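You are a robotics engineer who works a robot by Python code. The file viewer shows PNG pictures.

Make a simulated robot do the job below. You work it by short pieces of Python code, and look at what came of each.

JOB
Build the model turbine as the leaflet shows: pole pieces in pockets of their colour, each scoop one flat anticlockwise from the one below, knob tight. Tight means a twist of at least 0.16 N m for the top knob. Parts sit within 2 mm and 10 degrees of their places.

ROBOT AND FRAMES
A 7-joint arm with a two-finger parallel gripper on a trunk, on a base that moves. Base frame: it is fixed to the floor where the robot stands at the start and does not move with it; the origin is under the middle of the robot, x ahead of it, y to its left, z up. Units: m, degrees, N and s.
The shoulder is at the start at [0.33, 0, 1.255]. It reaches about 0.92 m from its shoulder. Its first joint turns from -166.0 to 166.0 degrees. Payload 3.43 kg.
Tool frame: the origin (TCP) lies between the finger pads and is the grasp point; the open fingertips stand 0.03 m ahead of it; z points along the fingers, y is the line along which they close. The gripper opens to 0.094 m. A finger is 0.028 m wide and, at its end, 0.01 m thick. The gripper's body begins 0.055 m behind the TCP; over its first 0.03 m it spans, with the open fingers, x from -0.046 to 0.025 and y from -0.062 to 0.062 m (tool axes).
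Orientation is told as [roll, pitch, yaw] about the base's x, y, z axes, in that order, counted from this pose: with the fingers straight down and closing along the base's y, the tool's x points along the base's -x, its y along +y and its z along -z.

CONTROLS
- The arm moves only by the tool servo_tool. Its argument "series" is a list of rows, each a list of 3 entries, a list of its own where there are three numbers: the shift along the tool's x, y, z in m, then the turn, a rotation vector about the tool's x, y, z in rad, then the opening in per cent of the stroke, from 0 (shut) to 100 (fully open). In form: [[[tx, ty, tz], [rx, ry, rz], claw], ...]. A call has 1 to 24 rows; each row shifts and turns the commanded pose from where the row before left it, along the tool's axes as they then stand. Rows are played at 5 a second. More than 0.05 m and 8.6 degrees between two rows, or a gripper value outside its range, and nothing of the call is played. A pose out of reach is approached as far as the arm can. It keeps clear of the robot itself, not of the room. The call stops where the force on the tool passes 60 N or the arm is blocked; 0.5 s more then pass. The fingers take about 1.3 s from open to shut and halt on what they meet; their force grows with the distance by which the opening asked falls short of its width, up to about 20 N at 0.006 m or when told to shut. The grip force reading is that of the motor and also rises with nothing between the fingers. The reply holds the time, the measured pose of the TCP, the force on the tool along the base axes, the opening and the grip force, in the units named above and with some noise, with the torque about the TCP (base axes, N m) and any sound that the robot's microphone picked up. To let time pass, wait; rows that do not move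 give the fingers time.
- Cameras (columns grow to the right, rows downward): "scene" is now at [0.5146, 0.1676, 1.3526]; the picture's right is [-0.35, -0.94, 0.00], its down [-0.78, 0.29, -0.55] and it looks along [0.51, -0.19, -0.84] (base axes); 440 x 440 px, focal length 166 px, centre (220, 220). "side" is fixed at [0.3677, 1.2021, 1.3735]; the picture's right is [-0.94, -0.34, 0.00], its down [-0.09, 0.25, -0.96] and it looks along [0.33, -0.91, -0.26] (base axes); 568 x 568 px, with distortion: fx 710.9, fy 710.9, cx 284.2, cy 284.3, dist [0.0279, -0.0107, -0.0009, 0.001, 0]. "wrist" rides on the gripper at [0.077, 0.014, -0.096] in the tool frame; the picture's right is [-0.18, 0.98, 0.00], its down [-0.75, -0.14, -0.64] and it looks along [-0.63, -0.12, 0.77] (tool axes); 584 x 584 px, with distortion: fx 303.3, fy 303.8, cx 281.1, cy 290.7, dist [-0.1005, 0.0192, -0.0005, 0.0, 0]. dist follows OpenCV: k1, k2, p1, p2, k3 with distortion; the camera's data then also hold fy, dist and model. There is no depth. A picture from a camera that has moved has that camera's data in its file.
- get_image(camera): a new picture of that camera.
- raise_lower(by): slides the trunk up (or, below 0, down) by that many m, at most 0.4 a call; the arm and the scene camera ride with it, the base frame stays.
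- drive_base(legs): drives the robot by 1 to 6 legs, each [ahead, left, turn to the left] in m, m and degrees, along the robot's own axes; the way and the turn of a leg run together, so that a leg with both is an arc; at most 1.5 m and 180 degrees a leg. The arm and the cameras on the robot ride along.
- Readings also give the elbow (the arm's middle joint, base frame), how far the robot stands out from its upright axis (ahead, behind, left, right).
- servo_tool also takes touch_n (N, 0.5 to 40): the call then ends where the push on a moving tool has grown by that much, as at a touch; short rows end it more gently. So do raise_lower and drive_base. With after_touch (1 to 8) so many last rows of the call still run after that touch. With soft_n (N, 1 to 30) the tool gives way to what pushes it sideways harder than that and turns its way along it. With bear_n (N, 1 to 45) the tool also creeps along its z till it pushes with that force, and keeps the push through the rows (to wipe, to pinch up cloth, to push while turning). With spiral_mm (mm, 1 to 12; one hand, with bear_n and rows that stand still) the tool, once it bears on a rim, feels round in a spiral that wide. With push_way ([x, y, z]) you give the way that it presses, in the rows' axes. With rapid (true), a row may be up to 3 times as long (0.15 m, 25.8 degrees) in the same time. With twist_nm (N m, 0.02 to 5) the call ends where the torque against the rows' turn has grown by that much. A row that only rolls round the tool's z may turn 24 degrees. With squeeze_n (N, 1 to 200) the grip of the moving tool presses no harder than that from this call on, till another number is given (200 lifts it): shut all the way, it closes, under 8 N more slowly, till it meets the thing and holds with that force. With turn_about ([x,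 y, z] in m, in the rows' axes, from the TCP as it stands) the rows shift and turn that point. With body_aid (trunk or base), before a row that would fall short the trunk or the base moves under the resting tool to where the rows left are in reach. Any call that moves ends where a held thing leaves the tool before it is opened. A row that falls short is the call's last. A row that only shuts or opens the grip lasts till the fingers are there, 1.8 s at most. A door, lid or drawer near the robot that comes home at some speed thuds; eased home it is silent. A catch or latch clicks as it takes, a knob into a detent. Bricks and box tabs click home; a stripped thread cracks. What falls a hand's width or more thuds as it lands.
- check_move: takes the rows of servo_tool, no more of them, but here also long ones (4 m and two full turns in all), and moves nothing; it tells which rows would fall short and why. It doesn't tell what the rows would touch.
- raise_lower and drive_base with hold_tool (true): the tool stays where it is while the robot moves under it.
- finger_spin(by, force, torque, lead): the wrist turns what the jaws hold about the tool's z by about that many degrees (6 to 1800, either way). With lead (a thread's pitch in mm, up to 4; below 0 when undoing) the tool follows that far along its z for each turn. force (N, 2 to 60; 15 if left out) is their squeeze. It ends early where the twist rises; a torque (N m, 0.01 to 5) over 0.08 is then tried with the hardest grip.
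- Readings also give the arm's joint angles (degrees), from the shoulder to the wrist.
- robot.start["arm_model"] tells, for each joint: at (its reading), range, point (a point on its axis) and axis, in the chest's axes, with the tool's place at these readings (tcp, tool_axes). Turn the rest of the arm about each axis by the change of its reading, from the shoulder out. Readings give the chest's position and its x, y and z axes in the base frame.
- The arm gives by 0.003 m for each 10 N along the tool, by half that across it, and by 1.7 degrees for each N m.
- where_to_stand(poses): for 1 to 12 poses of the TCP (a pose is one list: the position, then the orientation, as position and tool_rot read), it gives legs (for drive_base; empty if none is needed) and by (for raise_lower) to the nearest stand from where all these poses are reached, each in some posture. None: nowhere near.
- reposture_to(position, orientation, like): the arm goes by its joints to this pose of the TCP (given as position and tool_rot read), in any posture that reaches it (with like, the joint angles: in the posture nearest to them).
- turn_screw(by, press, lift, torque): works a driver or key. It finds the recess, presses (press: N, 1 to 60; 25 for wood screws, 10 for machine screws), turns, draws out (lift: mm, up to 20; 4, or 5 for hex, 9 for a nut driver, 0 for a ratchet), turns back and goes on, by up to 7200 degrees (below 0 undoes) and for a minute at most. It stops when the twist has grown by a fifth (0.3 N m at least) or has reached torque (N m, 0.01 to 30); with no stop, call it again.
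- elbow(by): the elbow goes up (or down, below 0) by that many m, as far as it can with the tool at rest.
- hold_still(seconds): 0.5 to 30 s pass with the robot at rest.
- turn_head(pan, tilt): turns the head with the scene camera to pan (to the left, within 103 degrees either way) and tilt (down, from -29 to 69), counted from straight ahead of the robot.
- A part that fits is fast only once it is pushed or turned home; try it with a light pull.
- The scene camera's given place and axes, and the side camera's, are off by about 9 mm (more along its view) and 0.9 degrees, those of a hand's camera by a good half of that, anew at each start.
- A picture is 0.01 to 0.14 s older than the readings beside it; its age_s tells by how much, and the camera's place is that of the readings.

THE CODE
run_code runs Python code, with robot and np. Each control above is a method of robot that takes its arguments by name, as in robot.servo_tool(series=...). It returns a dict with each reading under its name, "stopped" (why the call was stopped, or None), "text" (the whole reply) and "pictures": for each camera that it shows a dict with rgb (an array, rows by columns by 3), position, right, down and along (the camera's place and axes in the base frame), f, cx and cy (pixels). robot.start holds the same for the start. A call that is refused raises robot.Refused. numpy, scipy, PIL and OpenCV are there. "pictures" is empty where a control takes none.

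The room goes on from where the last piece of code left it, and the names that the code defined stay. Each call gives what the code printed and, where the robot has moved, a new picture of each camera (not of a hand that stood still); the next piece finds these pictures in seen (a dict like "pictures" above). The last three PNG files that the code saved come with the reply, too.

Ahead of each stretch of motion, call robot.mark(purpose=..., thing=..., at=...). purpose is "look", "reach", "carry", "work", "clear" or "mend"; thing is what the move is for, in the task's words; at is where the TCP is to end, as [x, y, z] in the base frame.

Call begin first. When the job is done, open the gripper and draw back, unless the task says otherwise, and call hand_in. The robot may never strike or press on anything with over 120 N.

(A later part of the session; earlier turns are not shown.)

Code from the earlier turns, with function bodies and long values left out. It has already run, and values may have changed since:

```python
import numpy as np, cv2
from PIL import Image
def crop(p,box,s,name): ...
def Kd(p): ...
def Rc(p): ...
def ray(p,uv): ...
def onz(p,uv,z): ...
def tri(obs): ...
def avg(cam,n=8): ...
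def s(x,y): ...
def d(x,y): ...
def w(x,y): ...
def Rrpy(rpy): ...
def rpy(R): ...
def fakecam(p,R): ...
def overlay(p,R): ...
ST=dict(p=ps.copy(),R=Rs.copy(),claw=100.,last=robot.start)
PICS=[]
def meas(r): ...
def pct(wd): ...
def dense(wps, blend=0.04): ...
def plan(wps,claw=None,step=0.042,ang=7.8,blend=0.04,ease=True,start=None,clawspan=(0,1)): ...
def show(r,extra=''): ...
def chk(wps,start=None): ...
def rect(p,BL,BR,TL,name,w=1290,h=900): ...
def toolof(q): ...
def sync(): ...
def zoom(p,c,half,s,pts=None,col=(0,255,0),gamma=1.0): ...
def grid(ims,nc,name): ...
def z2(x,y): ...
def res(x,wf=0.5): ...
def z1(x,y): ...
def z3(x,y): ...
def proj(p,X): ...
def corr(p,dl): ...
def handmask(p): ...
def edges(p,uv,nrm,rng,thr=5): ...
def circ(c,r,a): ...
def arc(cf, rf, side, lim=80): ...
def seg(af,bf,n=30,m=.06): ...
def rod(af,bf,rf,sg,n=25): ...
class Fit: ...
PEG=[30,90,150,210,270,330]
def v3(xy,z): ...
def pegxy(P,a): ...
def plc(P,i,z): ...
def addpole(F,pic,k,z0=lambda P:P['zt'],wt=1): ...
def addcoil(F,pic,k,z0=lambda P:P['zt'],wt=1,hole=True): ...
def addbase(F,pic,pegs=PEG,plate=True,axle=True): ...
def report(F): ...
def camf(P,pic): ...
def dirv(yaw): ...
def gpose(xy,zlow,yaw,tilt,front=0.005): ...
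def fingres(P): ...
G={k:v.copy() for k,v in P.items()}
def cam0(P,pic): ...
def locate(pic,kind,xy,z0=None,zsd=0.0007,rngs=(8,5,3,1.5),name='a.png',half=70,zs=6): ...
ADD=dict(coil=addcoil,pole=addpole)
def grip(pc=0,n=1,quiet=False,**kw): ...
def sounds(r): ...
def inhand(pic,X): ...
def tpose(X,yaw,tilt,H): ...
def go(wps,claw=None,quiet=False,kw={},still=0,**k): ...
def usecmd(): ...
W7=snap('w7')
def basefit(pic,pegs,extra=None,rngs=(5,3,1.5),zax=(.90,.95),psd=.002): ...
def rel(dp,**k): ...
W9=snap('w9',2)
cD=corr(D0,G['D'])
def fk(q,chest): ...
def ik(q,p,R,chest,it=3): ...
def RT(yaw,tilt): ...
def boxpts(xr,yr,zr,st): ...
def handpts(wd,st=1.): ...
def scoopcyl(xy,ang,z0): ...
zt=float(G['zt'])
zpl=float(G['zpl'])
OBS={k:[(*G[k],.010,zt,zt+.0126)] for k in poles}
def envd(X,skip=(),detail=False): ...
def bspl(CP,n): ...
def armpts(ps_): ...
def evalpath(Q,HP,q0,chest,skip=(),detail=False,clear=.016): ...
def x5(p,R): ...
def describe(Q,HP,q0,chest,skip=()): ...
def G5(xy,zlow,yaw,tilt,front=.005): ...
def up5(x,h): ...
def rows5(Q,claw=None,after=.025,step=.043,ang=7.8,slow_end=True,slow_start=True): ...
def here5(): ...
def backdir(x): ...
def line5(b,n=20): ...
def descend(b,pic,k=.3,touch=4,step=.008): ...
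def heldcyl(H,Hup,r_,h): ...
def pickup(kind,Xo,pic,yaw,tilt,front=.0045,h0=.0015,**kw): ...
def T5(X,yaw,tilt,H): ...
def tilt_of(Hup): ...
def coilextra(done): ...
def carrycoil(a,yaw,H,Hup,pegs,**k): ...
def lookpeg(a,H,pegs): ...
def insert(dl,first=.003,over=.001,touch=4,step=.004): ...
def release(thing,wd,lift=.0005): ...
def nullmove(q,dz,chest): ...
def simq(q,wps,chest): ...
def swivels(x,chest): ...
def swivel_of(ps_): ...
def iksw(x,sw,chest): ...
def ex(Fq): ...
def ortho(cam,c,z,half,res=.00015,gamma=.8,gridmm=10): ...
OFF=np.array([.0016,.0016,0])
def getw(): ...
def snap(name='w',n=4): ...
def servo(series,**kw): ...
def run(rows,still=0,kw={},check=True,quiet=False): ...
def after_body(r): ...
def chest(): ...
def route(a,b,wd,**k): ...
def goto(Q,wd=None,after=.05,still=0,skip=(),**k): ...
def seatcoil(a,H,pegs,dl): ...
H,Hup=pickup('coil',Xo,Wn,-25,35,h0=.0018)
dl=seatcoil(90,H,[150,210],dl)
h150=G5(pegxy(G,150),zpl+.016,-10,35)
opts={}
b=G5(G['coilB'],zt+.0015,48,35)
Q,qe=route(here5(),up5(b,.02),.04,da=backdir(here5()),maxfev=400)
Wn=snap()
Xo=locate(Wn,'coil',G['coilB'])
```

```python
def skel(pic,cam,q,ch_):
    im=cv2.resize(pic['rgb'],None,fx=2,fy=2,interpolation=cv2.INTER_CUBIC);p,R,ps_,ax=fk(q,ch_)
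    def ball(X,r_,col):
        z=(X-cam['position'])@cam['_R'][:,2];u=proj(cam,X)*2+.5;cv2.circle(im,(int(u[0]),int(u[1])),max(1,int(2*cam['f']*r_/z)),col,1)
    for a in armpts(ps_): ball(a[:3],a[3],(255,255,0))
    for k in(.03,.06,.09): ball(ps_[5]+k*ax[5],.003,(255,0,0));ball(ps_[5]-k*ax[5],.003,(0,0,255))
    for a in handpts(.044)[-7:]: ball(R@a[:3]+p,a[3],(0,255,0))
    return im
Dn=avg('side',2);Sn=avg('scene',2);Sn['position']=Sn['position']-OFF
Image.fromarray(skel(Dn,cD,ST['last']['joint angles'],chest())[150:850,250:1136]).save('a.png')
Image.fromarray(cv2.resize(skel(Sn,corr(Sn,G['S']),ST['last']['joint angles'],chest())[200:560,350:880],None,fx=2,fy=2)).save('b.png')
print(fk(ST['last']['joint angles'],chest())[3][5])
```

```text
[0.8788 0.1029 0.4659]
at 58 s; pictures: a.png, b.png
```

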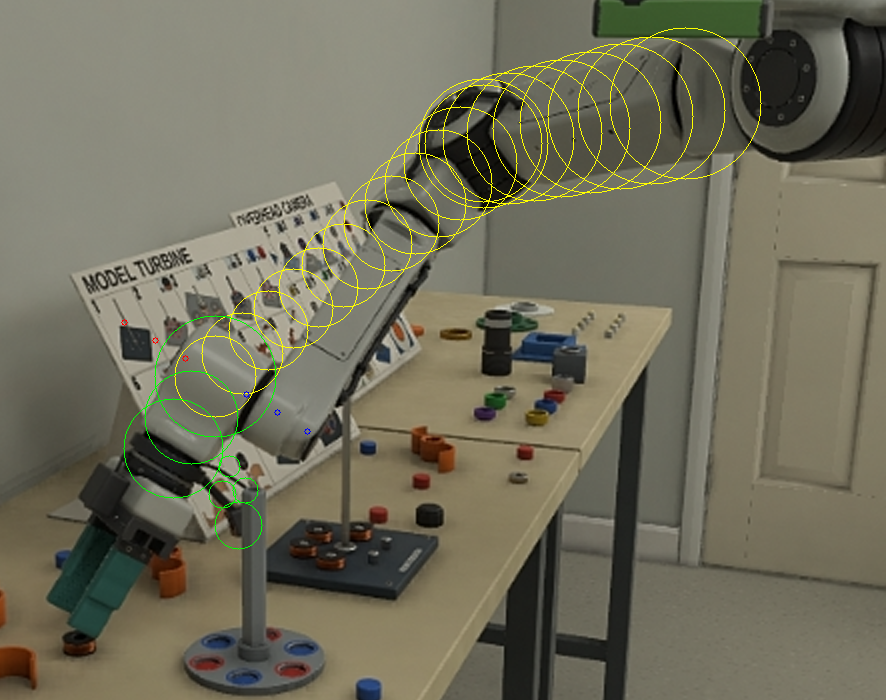

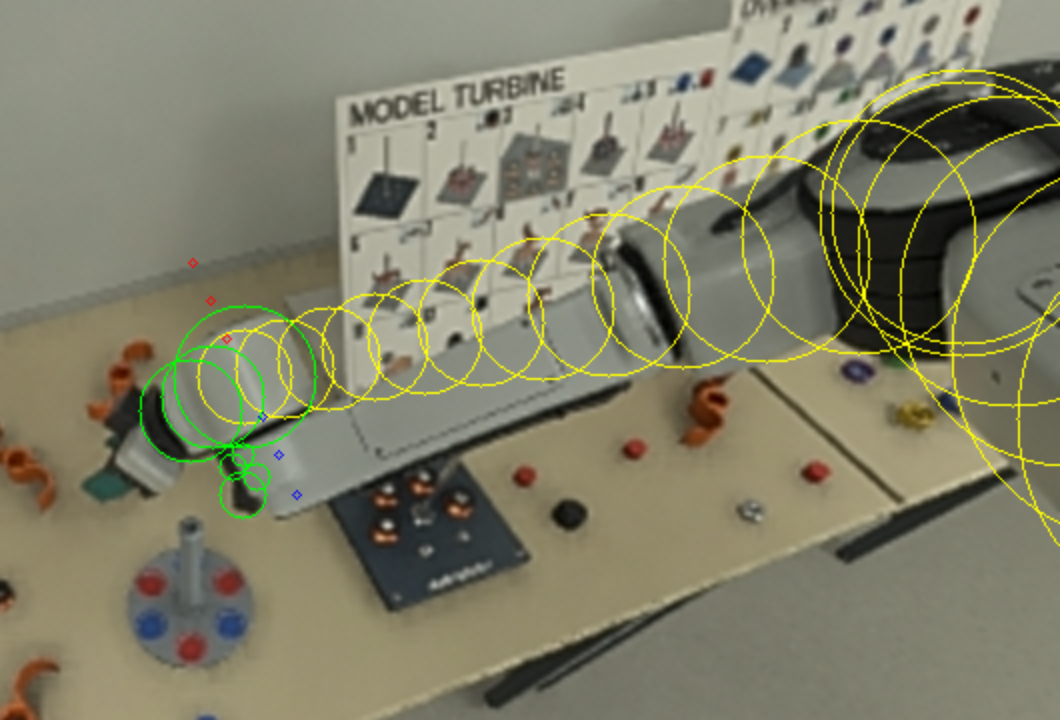

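```python
_fk=fk
def fk(q,chest):
    p,R,ps_,ax=_fk(q,chest);return p,R,np.vstack([ps_,ps_[5]-.062*ax[5]]),ax
def ik(q,p,R,chest,it=3):
    q=np.array(q,float)
    for n in range(it+1):
        pp,RR,ps_,ax=fk(q,chest);E=R@RR.T;e=np.r_[p-pp,.5*(E[2,1]-E[1,2]),.5*(E[0,2]-E[2,0]),.5*(E[1,0]-E[0,1])]
        if np.abs(e).max()<4e-4 or n==it: break
        dd=pp-ps_[:7];J=np.empty((6,7));J[0]=ax[:,1]*dd[:,2]-ax[:,2]*dd[:,1];J[1]=ax[:,2]*dd[:,0]-ax[:,0]*dd[:,2];J[2]=ax[:,0]*dd[:,1]-ax[:,1]*dd[:,0];J[3:]=ax.T
        q+=np.degrees(J.T@np.linalg.solve(J@J.T+2e-4*np.eye(6),e))
    return q,np.abs(e[:3]).max(),ps_
def nullmove(q,dz,chest):
    q=np.array(q,float);p,R,ps_,ax=fk(q,chest);z0=ps_[3,2]
    for i in range(200):
        _,_,ps_,ax=fk(q,chest)
        if abs(ps_[3,2]-z0)>=abs(dz): break
        J=np.r_[np.cross(ax,p-ps_[:7]).T,ax.T];n=np.linalg.svd(J)[2][-1]
        if (fk(q+n,chest)[2][3,2]-ps_[3,2])*dz<0: n=-n
        q=ik(q+n,p,R,chest)[0]
    return q
def armpts(ps_):
    def cap(a,b,r0,r1,n):
        t=np.linspace(0,1,n)[:,None];return np.c_[a*(1-t)+b*t,r0*(1-t)+r1*t]
    return np.vstack([cap(ps_[3],ps_[4],.06,.045,4),cap(ps_[4],ps_[7],.043,.043,9)[1:],cap(ps_[7],ps_[5],.043,.043,3)[1:2],cap(ps_[1]*.6+ps_[3]*.4,ps_[3],.06,.06,5)])
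qn=ST['last']['joint angles']
Image.fromarray(skel(Dn,cD,qn,chest())[150:850,250:1136]).save('a.png')
for nm,q in dict(now=qn,p30=[56.9,57.2,-110.8,107.0,34.8,-110.9,146.5],p90=[63.5,58.1,-123.4,119.4,21.7,-107.2,135.3],D=[35.3,67.0,-109.5,70.6,37.1,-68.2,102.5],C=[26.8,67.9,-109.1,52.9,42.7,-48.8,79.9]).items(): print(nm,envd(armpts(fk(q,chest())[2]),detail=True))
b=G5(Xo,zt+.0015,48,35);qg=describe(line5(b),handpts(.044),qn,chest(),skip=('coilB',))
Q2,q2=route(b,h150,.028,q0=qg,skip=('coilB',),fixtilt=True,maxfev=300)
```

```text
now (np.float64(0.021963540709787344), 'rotor', np.int64(11))
p30 (np.float64(0.02670768834218333), 'rotor', np.int64(11))
p90 (np.float64(0.05084459735637506), 'rotor', np.int64(12))
D (np.float64(0.02093291828505972), 'axle', np.int64(4))
C (np.float64(0.0381012625473655), 'axle', np.int64(3))
 len 0.02 hand: all 1mm table, mid 11mm table, end 1mm table; arm 15mm rotor; limit 15 (j3); ikerr 0.0; end q [  39.   80. -132.  100.   33.  -23.   53.] elbow [ 0.68 -0.09  1.25]
cost 0.424 ctrl [[0.924, 0.233, 0.937, 48.0, 35.0], [0.895, 0.151, 0.915, 36.838, 35.0], [0.803, 0.09, 0.936, 9.083, 35.0], [0.742, -0.005, 0.937, -10.0, 35.0]]
 len 0.33 hand: all 1mm table, mid 14mm rotor, end 11mm pegs; arm 15mm rotor; limit 6 (j3); ikerr 0.1; end q [  90.   70. -141.  132.    2.  -64.   85.] elbow [ 0.4  -0.22  1.18]
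at 58 s; pictures: a.png
```

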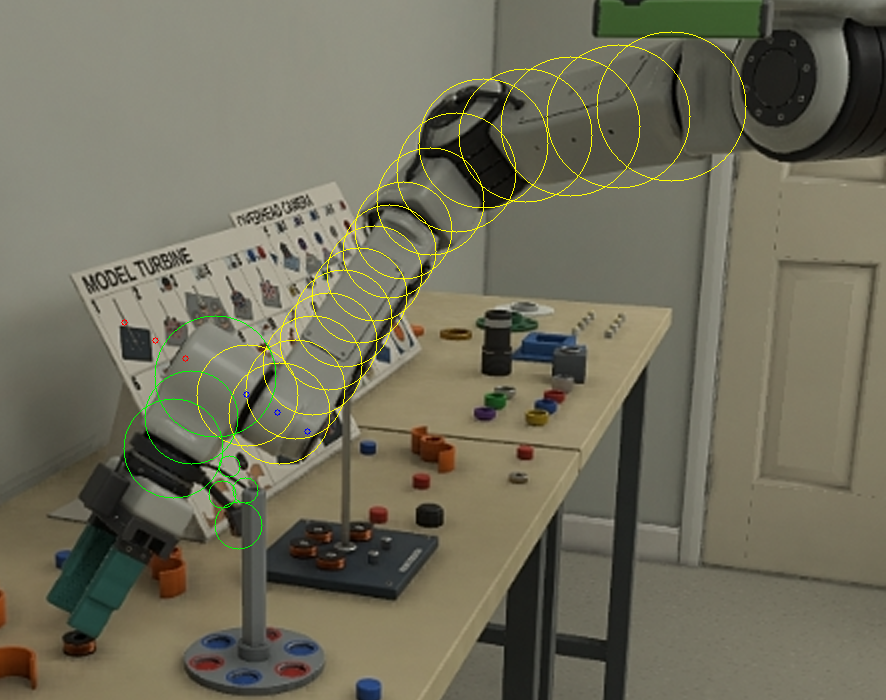

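```python
H,Hup=pickup('coil',Xo,Wn,52,35,h0=.0018);OBS.pop('coilB')
dl,Wn=carrycoil(150,-10,H,Hup,[210],maxfev=400)
```

```text
t=59.9 p=[0.9272, 0.2343, 0.8951] rot=[-0.3, -35.0, 52.2] F=[-0.4, 0.7, 0.4] T=[-0.04, 0.03, -0.01] w=0.044 ff=0.1 q=[37.6, 81.9, -133.6, 98.5, 35.7, -19.1, 49.9] stop=None 
   cam-cmd [-1.2 -0.5  0.4] [-0.06 -0.16  0.01] read-cmd [-1.2  0.3  1.4] elbow [0.6863, -0.0828, 1.2587] []
t=60.9 p=[0.9277, 0.2343, 0.8953] rot=[-0.2, -35.0, 52.2] F=[-0.5, 0.2, -0.4] T=[-0.02, -0.03, -0.01] w=0.0268 ff=19.7 q=[37.5, 82.0, -133.6, 98.5, 35.9, -19.0, 49.9] stop=None 
coil at [0.9325 0.24   0.8599] shift mm [ 1.1 -0.9  0. ] rms 0.13 n 149
in hand [ 0.0113 -0.      0.034 ] front/height of low corner mm [4.5 1.8]
cost 0.381 ctrl [[0.927, 0.232, 0.914, 52.0, 35.0], [0.859, 0.123, 0.915, 31.384, 35.012], [0.808, 0.091, 0.935, 11.343, 35.024], [0.743, -0.005, 0.936, -10.0, 35.036]]
 len 0.31 hand: all -1mm table, mid 15mm axle, end 3mm pegs; arm 23mm rotor; limit 7 (j3); ikerr 0.2; end q [  91.   69. -140.  132.    2.  -64.   83.] elbow [ 0.4  -0.22  1.18]
t=63.4 p=[0.7449, -0.0036, 0.9206] rot=[0.0, -35.1, -10.1] F=[0.1, 0.6, -0.5] T=[0.0, 0.03, 0.0] w=0.0268 ff=20.2 q=[90.0, 69.9, -140.1, 132.2, 2.3, -64.3, 84.1] stop=None 
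   cam-cmd [ 1.5 -0.6 -0.1] [-0.08 -0.13 -0.  ] read-cmd [ 0.7 -0.7 -0.2] elbow [0.4026, -0.2195, 1.1784] []
base fit e [ 1.67 -0.25 -0.69 -0.04 -0.09 -0.07] rms 0.21 n 140
coil at [ 0.76   -0.0088  0.884 ] shift mm [ 5.7 -1.8 -2.3] rms 0.32 n 129
seat-coil mm [ -7.1472   0.9061 -12.3998]
at 63 s; pictures: scene, wrist, side, b.png, a.png
```

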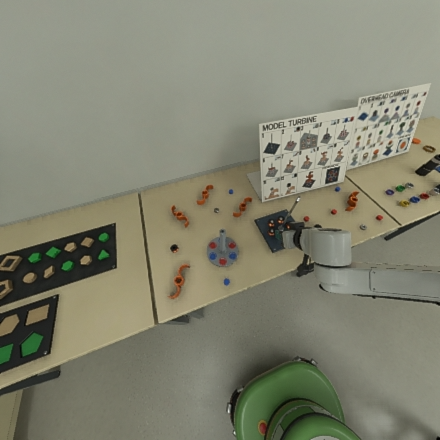

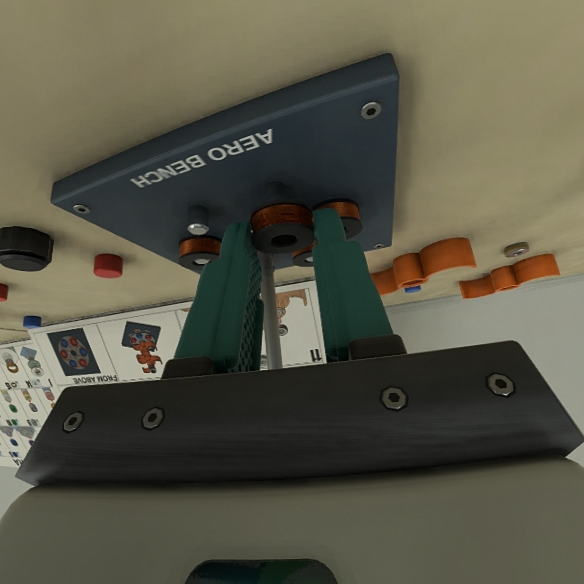

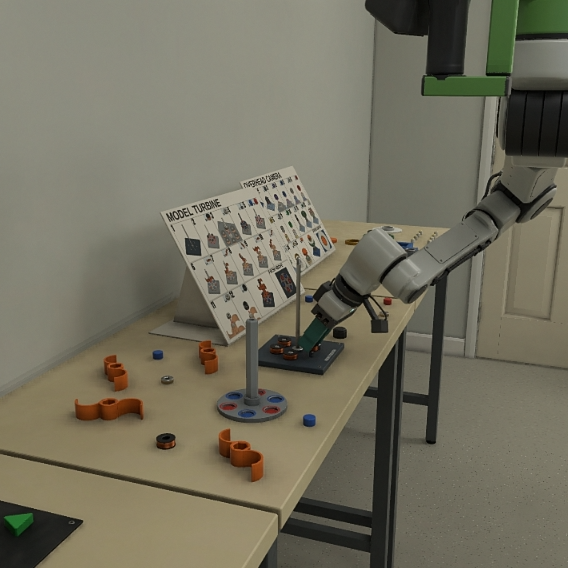

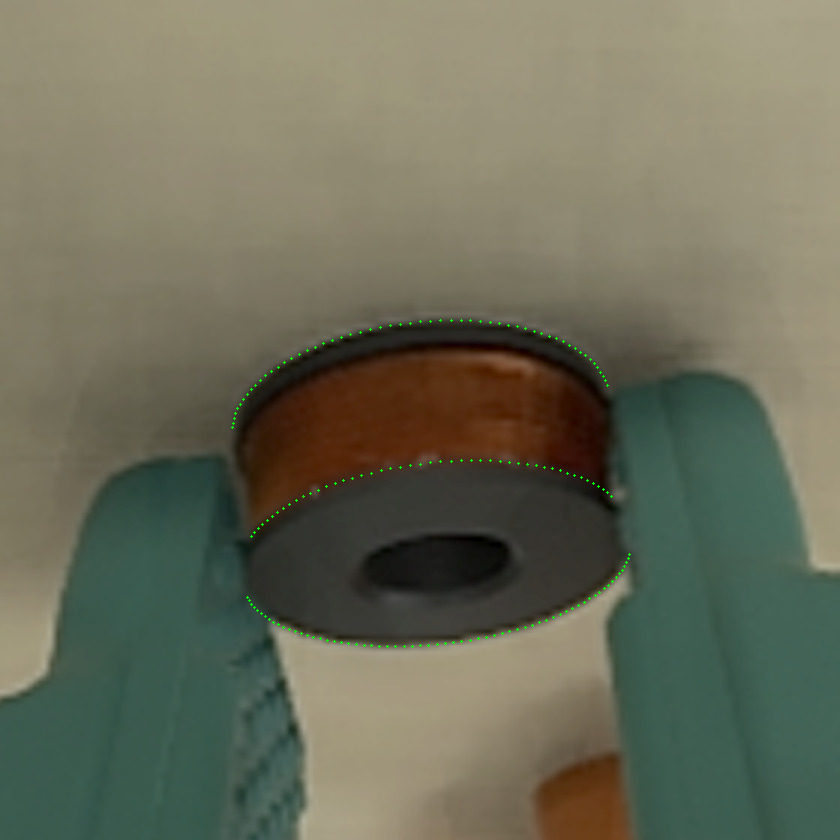

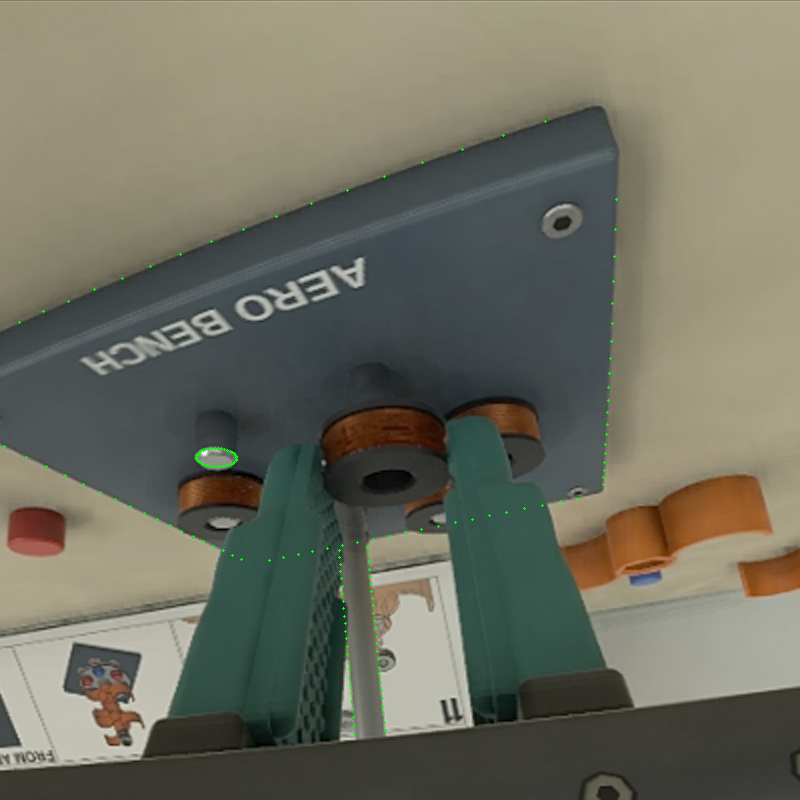

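```python
def overlay_held(pic,kind,H):
    p,R=toolof(pic);X=p+R@H;P=dict(G);P['o']=X[:2];P['oz']=X[2];Fq=Fit(P,cam0);ADD[kind](Fq,pic,'o',z0=lambda P:P['oz']);return Fq.pts(pic),X
pp,X=overlay_held(Wn,'coil',H)
grid([zoom(PICS[-2],(284,228),45,7,pp,gamma=.6),zoom(Wn,(284,228),45,7,pp,gamma=.6)],2,'a.png')
fm,Fq=basefit(Wn,[210]);dl=fm(v3(pegxy(G,150),G['zpl']))-X;print(dl*1e3)
```

```text
base fit e [ 1.67 -0.25 -0.69 -0.04 -0.09 -0.07] rms 0.21 n 140
[ -1.4184  -0.8534 -14.7253]
at 63 s; pictures: a.png
```

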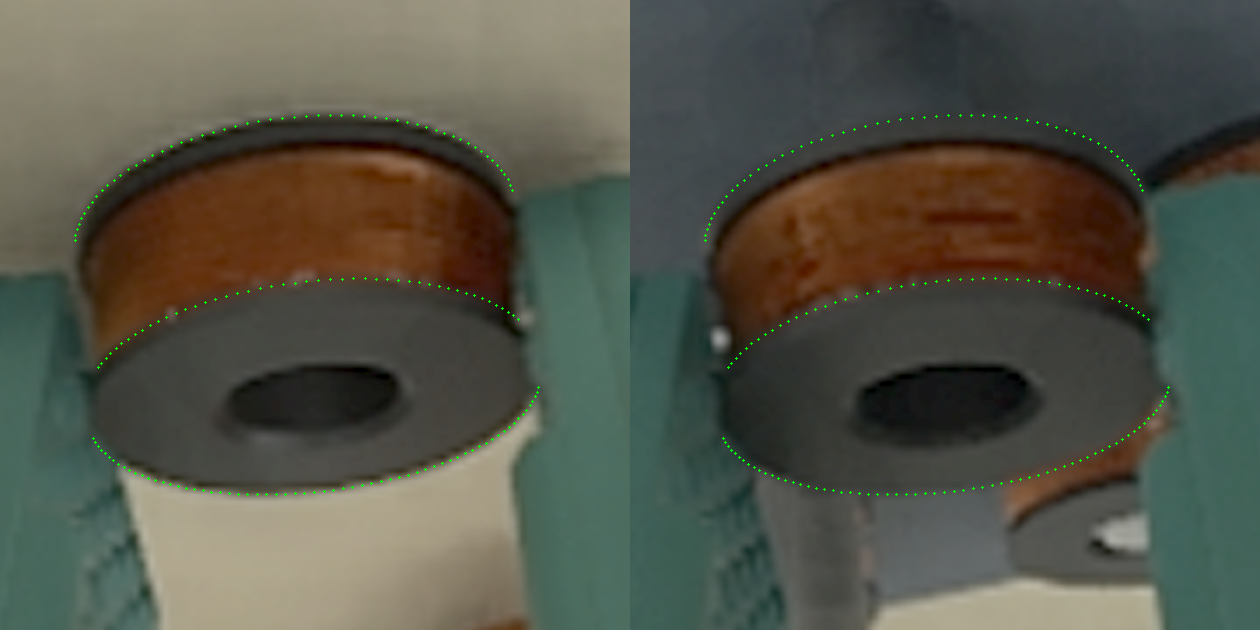

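```python
def lookpeg(a,H,pegs):
    Wn=snap('w');fm,Fq=basefit(Wn,pegs);pp,X=overlay_held(Wn,'coil',H)
    dl=fm(v3(pegxy(G,a),G['zpl']))-X;print('seat-coil mm',dl*1e3)
    grid([zoom(Wn,(290,200),200,2,Fq.pts(Wn),gamma=.7),zoom(Wn,(284,228),50,8,pp,gamma=.6)],2,'a.png');return dl,Wn
def seatcoil(a,H,pegs,dl):
    assert np.hypot(*dl[:2])<.004 and -.019<dl[2]<-.011,dl
    r=insert(dl*[.9,.9,1],first=min(.002,-dl[2]-.012),touch=8)
    return lookpeg(a,H,pegs)[0]
dl=seatcoil(150,H,[210],dl)
```

```text
t=64.7 p=[0.7427, -0.0041, 0.905] rot=[-0.2, -35.3, -9.9] F=[0.6, -2.9, 5.3] T=[-0.09, -0.01, -0.02] w=0.0268 ff=19.7 q=[90.6, 68.3, -141.4, 130.0, 0.3, -63.0, 84.0] stop=None 
   cam-cmd [ 1.4 -1.3  0.2] [-0.23 -0.27 -0.06] read-cmd [-0.2 -0.4 -0.1] elbow [0.4005, -0.2122, 1.1699] []
base fit e [ 2.04  0.21 -1.14 -0.11  0.   -0.04] rms 0.15 n 129
seat-coil mm [-0.0052  0.0603 -0.1128]
at 65 s; pictures: scene, wrist, side, a.png
```

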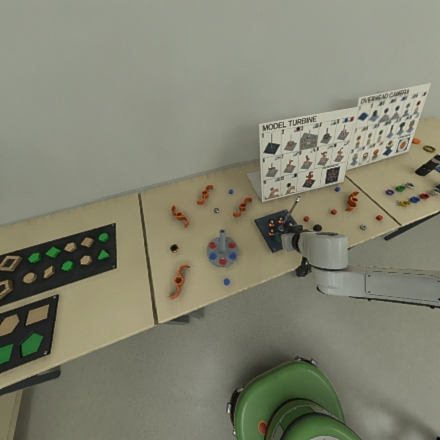

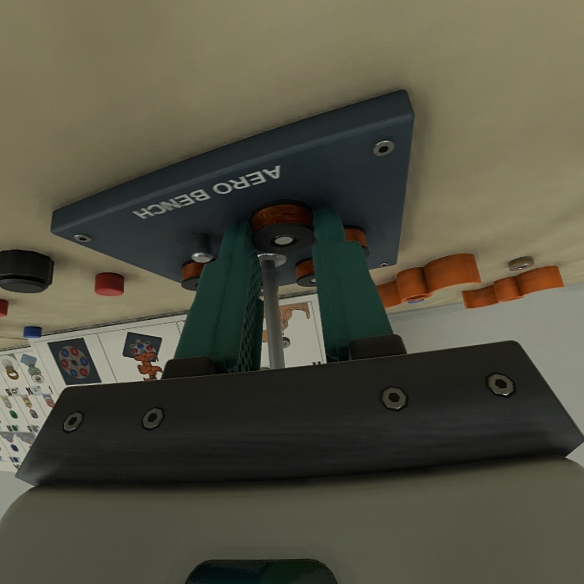

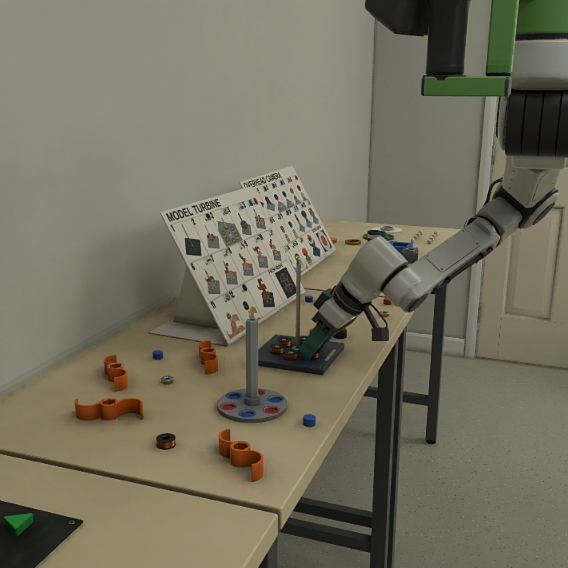

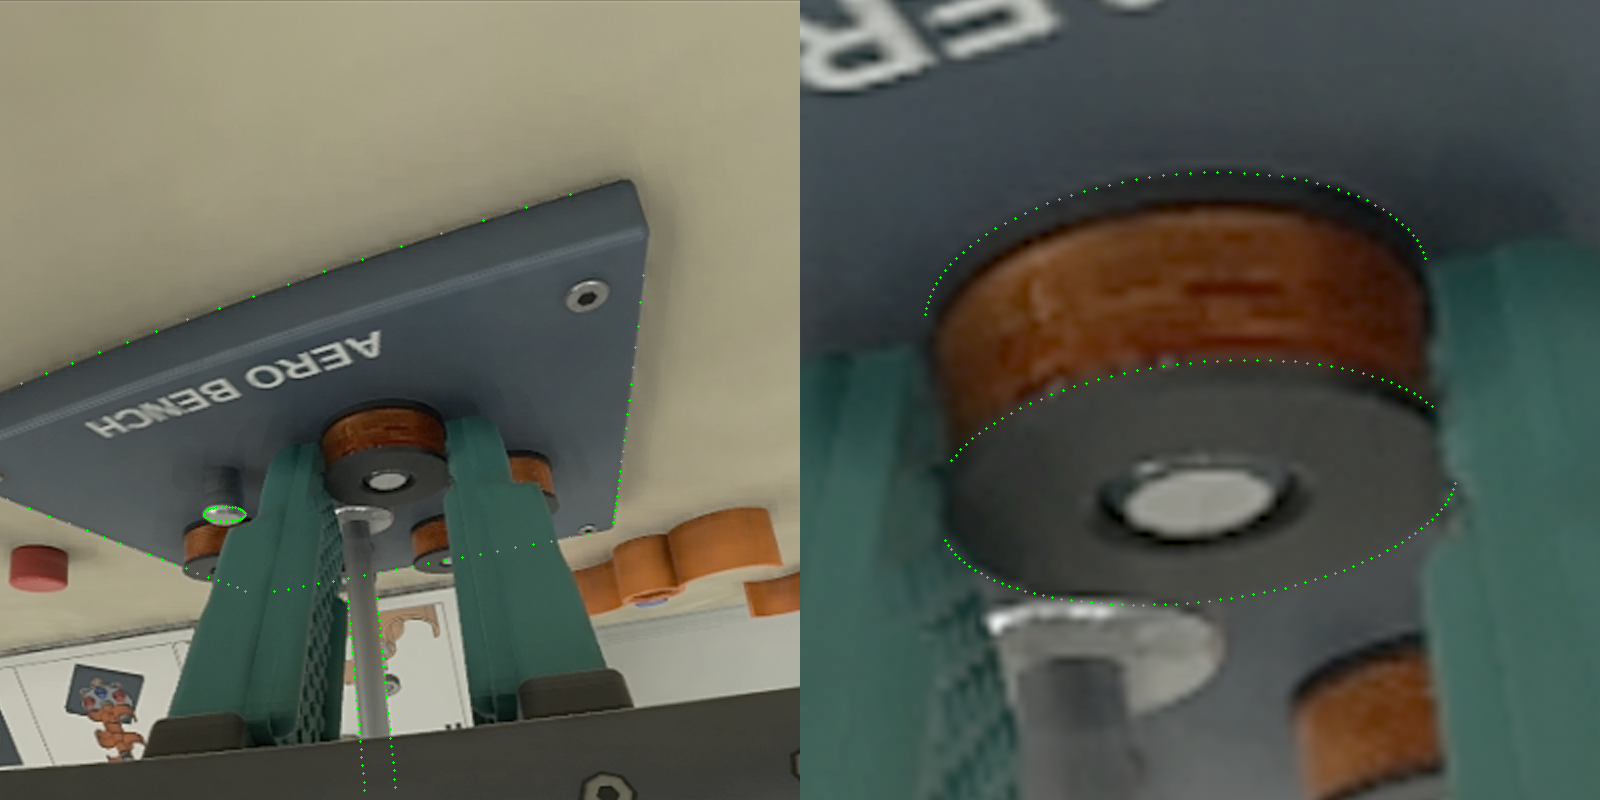

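```python
r=release('coil',.033,0);OBS['c150']=[(*pegxy(G,150),.014,zpl,zpl+.012)]
def clearat(x,wd,skip=()):
    HP=handpts(wd,.25);X=np.c_[HP[:,:3]@RT(x[3],x[4]).T+x[:3],HP[:,3]]
    o={}
    for k in OBS:
        if k in skip: continue
        A=np.array(OBS[k]);dr=np.hypot(X[:,None,0]-A[:,0],X[:,None,1]-A[:,1])-A[:,2];dz=np.maximum(X[:,None,2]-A[:,4],A[:,3]-X[:,None,2])
        dc=(np.hypot(np.maximum(dr,0),np.maximum(dz,0))+np.minimum(np.maximum(dr,dz),0)-X[:,3:]).min()
        if dc<.02: o[k]=round(dc*1e3,1)
    o['low']=round((X[:,2]-X[:,3])[HP[:,2]<-.03].min()*1e3-zt*1e3,1)
    return o
for tl,fr,h0 in[(35,.0045,.002),(39,.0045,.002),(39,.005,.0025),(42,.004,.002)]:
    print(tl,fr,h0,clearat(G5(pegxy(G,210),zpl+h0,30,tl,fr),.032))
h210=G5(pegxy(G,210),zpl+.016,30,39)
for yaw in(-5,25):
    b=G5(G['coilA'],zt+.002,yaw,39);print('yaw',yaw,clearat(b,.044))
    Q,qe=route(here5(),up5(b,.02),.04,da=backdir(here5()),maxfev=400)
    Q2,q2=route(b,h210,.028,q0=qe,skip=('coilA',),fixtilt=True,maxfev=300);opts[yaw]=(b,Q)
```

```text
t=65.9 p=[0.7427, -0.0043, 0.9045] rot=[-0.3, -35.3, -9.8] F=[-0.1, -0.1, 0.4] T=[0.0, -0.04, -0.02] w=0.0331 ff=0.0 q=[90.5, 68.3, -141.4, 129.9, 0.3, -63.1, 84.0] stop=None 
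   cam-cmd [ 1.4 -1.4 -0.3] [-0.31 -0.23 -0.07] read-cmd [-0.2 -0.6 -0.6] elbow [0.4005, -0.2122, 1.1699] ['mean force: [-0.02, 0.18, 1.08]']
35 0.0045 0.002 {'pegs': np.float64(6.9), 'c270': np.float64(0.0), 'c150': np.float64(0.0), 'low': np.float64(62.5)}
39 0.0045 0.002 {'pegs': np.float64(8.2), 'c270': np.float64(1.1), 'c150': np.float64(1.1), 'low': np.float64(52.9)}
39 0.005 0.0025 {'pegs': np.float64(8.7), 'c270': np.float64(1.8), 'c150': np.float64(1.8), 'low': np.float64(53.4)}
42 0.004 0.002 {'pegs': np.float64(8.9), 'c270': np.float64(1.7), 'c150': np.float64(1.7), 'low': np.float64(45.5)}
yaw -5 {'coilA': np.float64(8.0), 'scA': np.float64(17.6), 'low': np.float64(41.7)}
cost 0.469 ctrl [[0.722, -0.002, 0.933, -10.0, 35.036], [0.729, 0.184, 0.94, -12.451, 22.057], [0.695, 0.251, 0.936, -13.922, 28.415], [0.841, 0.38, 0.93, -5.0, 39.0]]
 len 0.45 hand: all 1mm plate, mid 12mm c150, end 12mm coilA; arm 59mm rotor; limit 5 (j3); ikerr 0.4; end q [  20.   47. -106.  104.    6.  -92.   96.] elbow [0.64 0.06 1.07]
cost 0.625 ctrl [[0.841, 0.38, 0.956, -5.0, 39.0], [0.932, 0.241, 1.029, 9.826, 39.0], [0.686, 0.008, 1.034, 51.512, 39.0], [0.741, -0.054, 0.96, 30.0, 39.0]]
 len 0.59 hand: all 2mm table, mid 15mm rotor, end 11mm pegs; arm 58mm rotor; limit 5 (j4); ikerr 0.4; end q [  99.   78. -135.  126.   35.  -26.   23.] elbow [ 0.35 -0.24  1.23]
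yaw 25 {'coilA': np.float64(8.0), 'low': np.float64(41.7)}
cost 0.506 ctrl [[0.724, -0.002, 0.93, -10.0, 35.036], [0.861, 0.116, 0.984, 5.15, 26.777], [0.867, 0.182, 1.005, 11.677, 9.836], [0.842, 0.373, 0.952, 25.0, 39.0]]
 len 0.47 hand: all 1mm plate, mid 12mm axle, end 12mm coilA; arm 46mm rotor; limit 6 (j3); ikerr 0.4; end q [  29.   62. -121.  111.   11.  -66.   84.] elbow [ 0.67 -0.01  1.14]
cost 0.627 ctrl [[0.842, 0.373, 0.95, 25.0, 39.0], [0.881, 0.182, 1.084, 43.932, 39.0], [0.684, 0.051, 1.047, 61.433, 39.0], [0.741, -0.054, 0.976, 30.0, 39.0]]
 len 0.60 hand: all 2mm table, mid 14mm rotor, end 11mm pegs; arm 41mm rotor; limit 6 (j4); ikerr 0.4; end q [  95.   83. -140.  124.   23.  -19.   38.] elbow [ 0.37 -0.25  1.26]
at 66 s; pictures: scene, wrist, side
```

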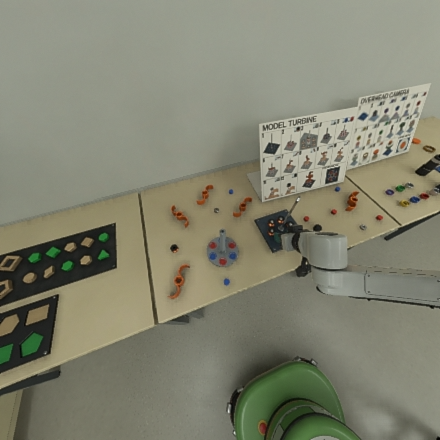

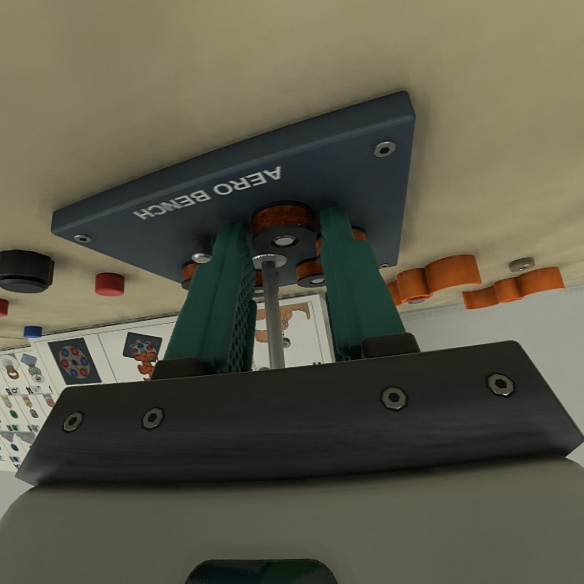

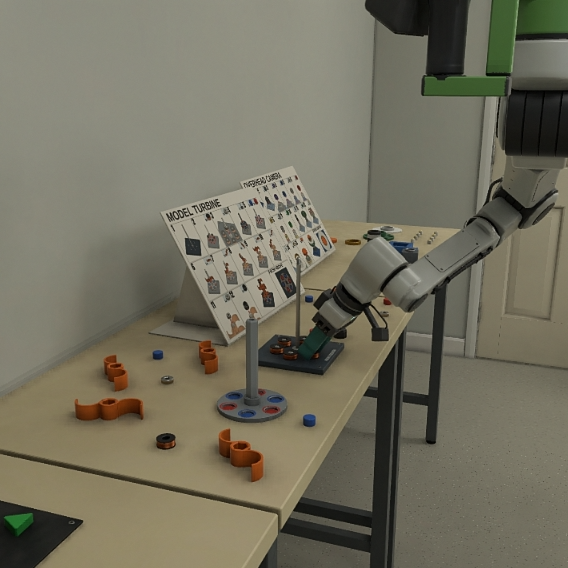

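```python
b,Q=opts[-5]
robot.mark(purpose='reach',thing='coil',at=b[:3].tolist())
r=goto(Q,.044)
Wn=snap();Xo=locate(Wn,'coil',G['coilA'])
```

```text
opened clearance 14 mm rotor
t=69.0 p=[0.8399, 0.3802, 0.9143] rot=[-0.2, -38.7, -5.0] F=[0.5, -0.6, -0.4] T=[0.0, 0.0, 0.01] w=0.0438 ff=0.0 q=[20.1, 46.0, -105.4, 103.9, 5.4, -92.8, 94.9] stop=None 
   cam-cmd [-3.4 -0.4  0.6] [-0.1   0.25 -0.19] read-cmd [-2.3 -1.3 -0.4] elbow [0.6371, 0.0646, 1.0698] []
coil at [0.8538 0.3774 0.8597] shift mm [ 0.2 -1.3 -0.9] rms 0.12 n 154
at 69 s; pictures: scene, wrist, side, a.png
```

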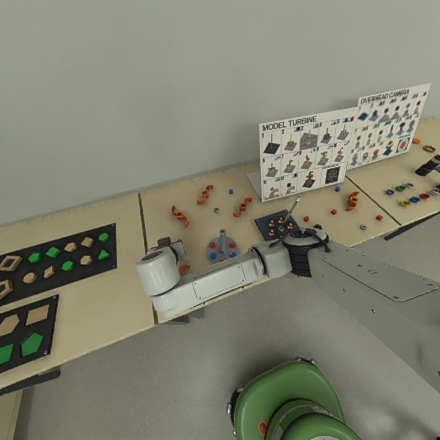

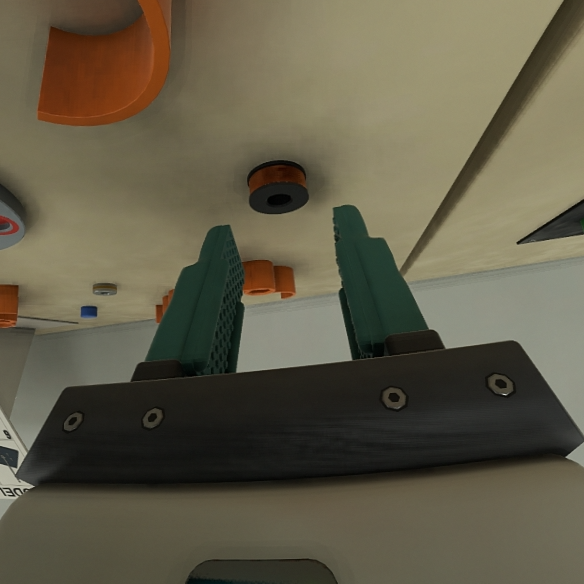

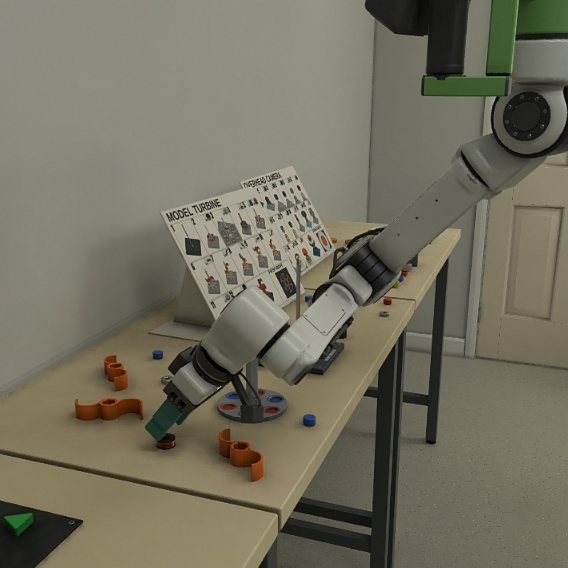

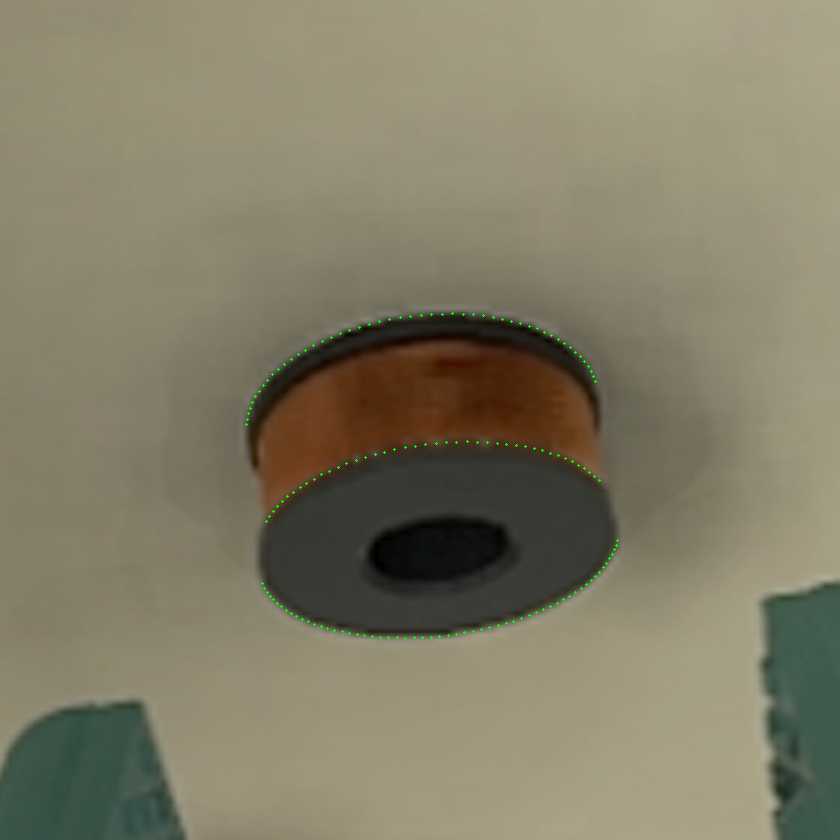

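```python
def screw(P,i):
    t=np.radians(45+90*i)+P['yaw'];return v3(P['ax']+P['hs']*2**.5*np.array([np.cos(t),np.sin(t)]),P['zs'])
def addscrews(Fq,pic):
    for i in range(4): Fq.add(pic,arc(lambda P,i=i:screw(P,i),lambda P:P['rs'],'all'),.7,'screw')
cal=[W7,W9,PICS[-3],PICS[-2]]+[q for q in PICS if q['name']=='w'][2:4]
Pq=dict(G);Pq.update(hs=.0645,zs=zpl+.0003,rs=.0038)
for i,q in enumerate(cal): Pq[f'e{i}']=basefit(q,[])[1].P['e']
idx={id(q):i for i,q in enumerate(cal)}
Fq=Fit(Pq,lambda P,pic:corr(pic,P['w']+P[f'e{idx[id(pic)]}']))
for q in cal: addscrews(Fq,q)
Pq=Fq.solve(['hs','zs','rs'],rngs=(3,2,1.5));print(Pq['hs'],Pq['zs']-zpl,Pq['rs'],Fq.rms,Fq.n)
G.update(hs=Pq['hs'],zs=Pq['zs'],rs=Pq['rs'])
_addbase=addbase
def addbase(F_,pic,pegs=PEG,plate=True,axle=True):
    _addbase(F_,pic,pegs,plate,axle)
    if plate: addscrews(F_,pic)
H,Hup=pickup('coil',Xo,Wn,-5,39,front=.0047,h0=.0023);OBS.pop('coilA')
dl,Wn=carrycoil(210,30,H,Hup,[],maxfev=700,inits=[(0,.8),(0,4),(-2,1.5),(-3,1.5),(-4,2),(2,4),(0,7)])
```

```text
base fit e [ 0.7   0.33 -0.82 -0.09 -0.03  0.06] rms 0.08 n 76
base fit e [ 0.39  0.2   0.59 -0.03 -0.02  0.08] rms 0.09 n 68
base fit e [ 1.68 -0.27 -0.7  -0.05 -0.1  -0.07] rms 0.14 n 101
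base fit e [ 2.04  0.19 -1.14 -0.12 -0.   -0.04] rms 0.11 n 95
base fit e [-0.65 -0.48 -1.58 -0.14 -0.04 -0.02] rms 0.11 n 95
base fit e [ 0.42 -0.7   1.2  -0.24 -0.03 -0.12] rms 0.09 n 91
0.06507283725239284 0.0011096806370058943 0.0034473933779481454 0.42826751964072635 521
t=70.2 p=[0.8438, 0.3811, 0.8922] rot=[-0.1, -38.7, -5.0] F=[0.2, -0.3, 0.5] T=[0.0, 0.0, 0.03] w=0.0438 ff=0.0 q=[20.0, 45.5, -106.8, 100.4, 4.6, -89.3, 96.0] stop=None 
   cam-cmd [-2.1 -0.7 -0.8] [-0.03  0.23 -0.03] read-cmd [-1.5  0.7 -1.4] elbow [0.6345, 0.0642, 1.0623] []
t=71.3 p=[0.8447, 0.3804, 0.8926] rot=[-0.2, -39.1, -4.8] F=[0.4, 0.1, 1.4] T=[0.01, -0.02, 0.0] w=0.0268 ff=19.7 q=[20.1, 45.4, -107.1, 100.3, 4.1, -89.2, 96.1] stop=None 
coil at [0.8541 0.3778 0.8608] shift mm [0.4 0.3 1.1] rms 0.14 n 152
in hand [ 0.0116 -0.      0.0329] front/height of low corner mm [3.7 0.8]
cost 0.570 ctrl [[0.844, 0.379, 0.944, -5.0, 39.0], [0.925, 0.24, 1.061, 1.164, 39.052], [0.695, -0.015, 0.94, 23.711, 39.104], [0.742, -0.053, 0.935, 30.0, 39.156]]
 len 0.55 hand: all 0mm table, mid 14mm rotor, end 3mm pegs; arm 57mm rotor; limit 7 (j3); ikerr 0.4; end q [  95.   83. -140.  123.   23.  -20.   38.] elbow [ 0.37 -0.25  1.26]
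t=75.0 p=[0.7442, -0.0524, 0.9164] rot=[-0.3, -39.0, 30.2] F=[-0.5, 0.5, -0.8] T=[0.01, -0.02, -0.01] w=0.0268 ff=19.9 q=[95.0, 82.7, -139.9, 123.1, 23.1, -19.5, 37.2] stop=None 
   cam-cmd [-1.4 -0.2 -2.4] [-0.26 -0.12  0.05] read-cmd [ 0.1 -0.8 -2.9] elbow [0.3739, -0.2465, 1.2585] []
base fit e [-0.74  0.12  1.51  0.01  0.26  0.19] rms 0.23 n 198
seat-coil mm [ -0.0851  -0.2632 -12.0728]
at 75 s; pictures: scene, wrist, side, b.png, a.png
```

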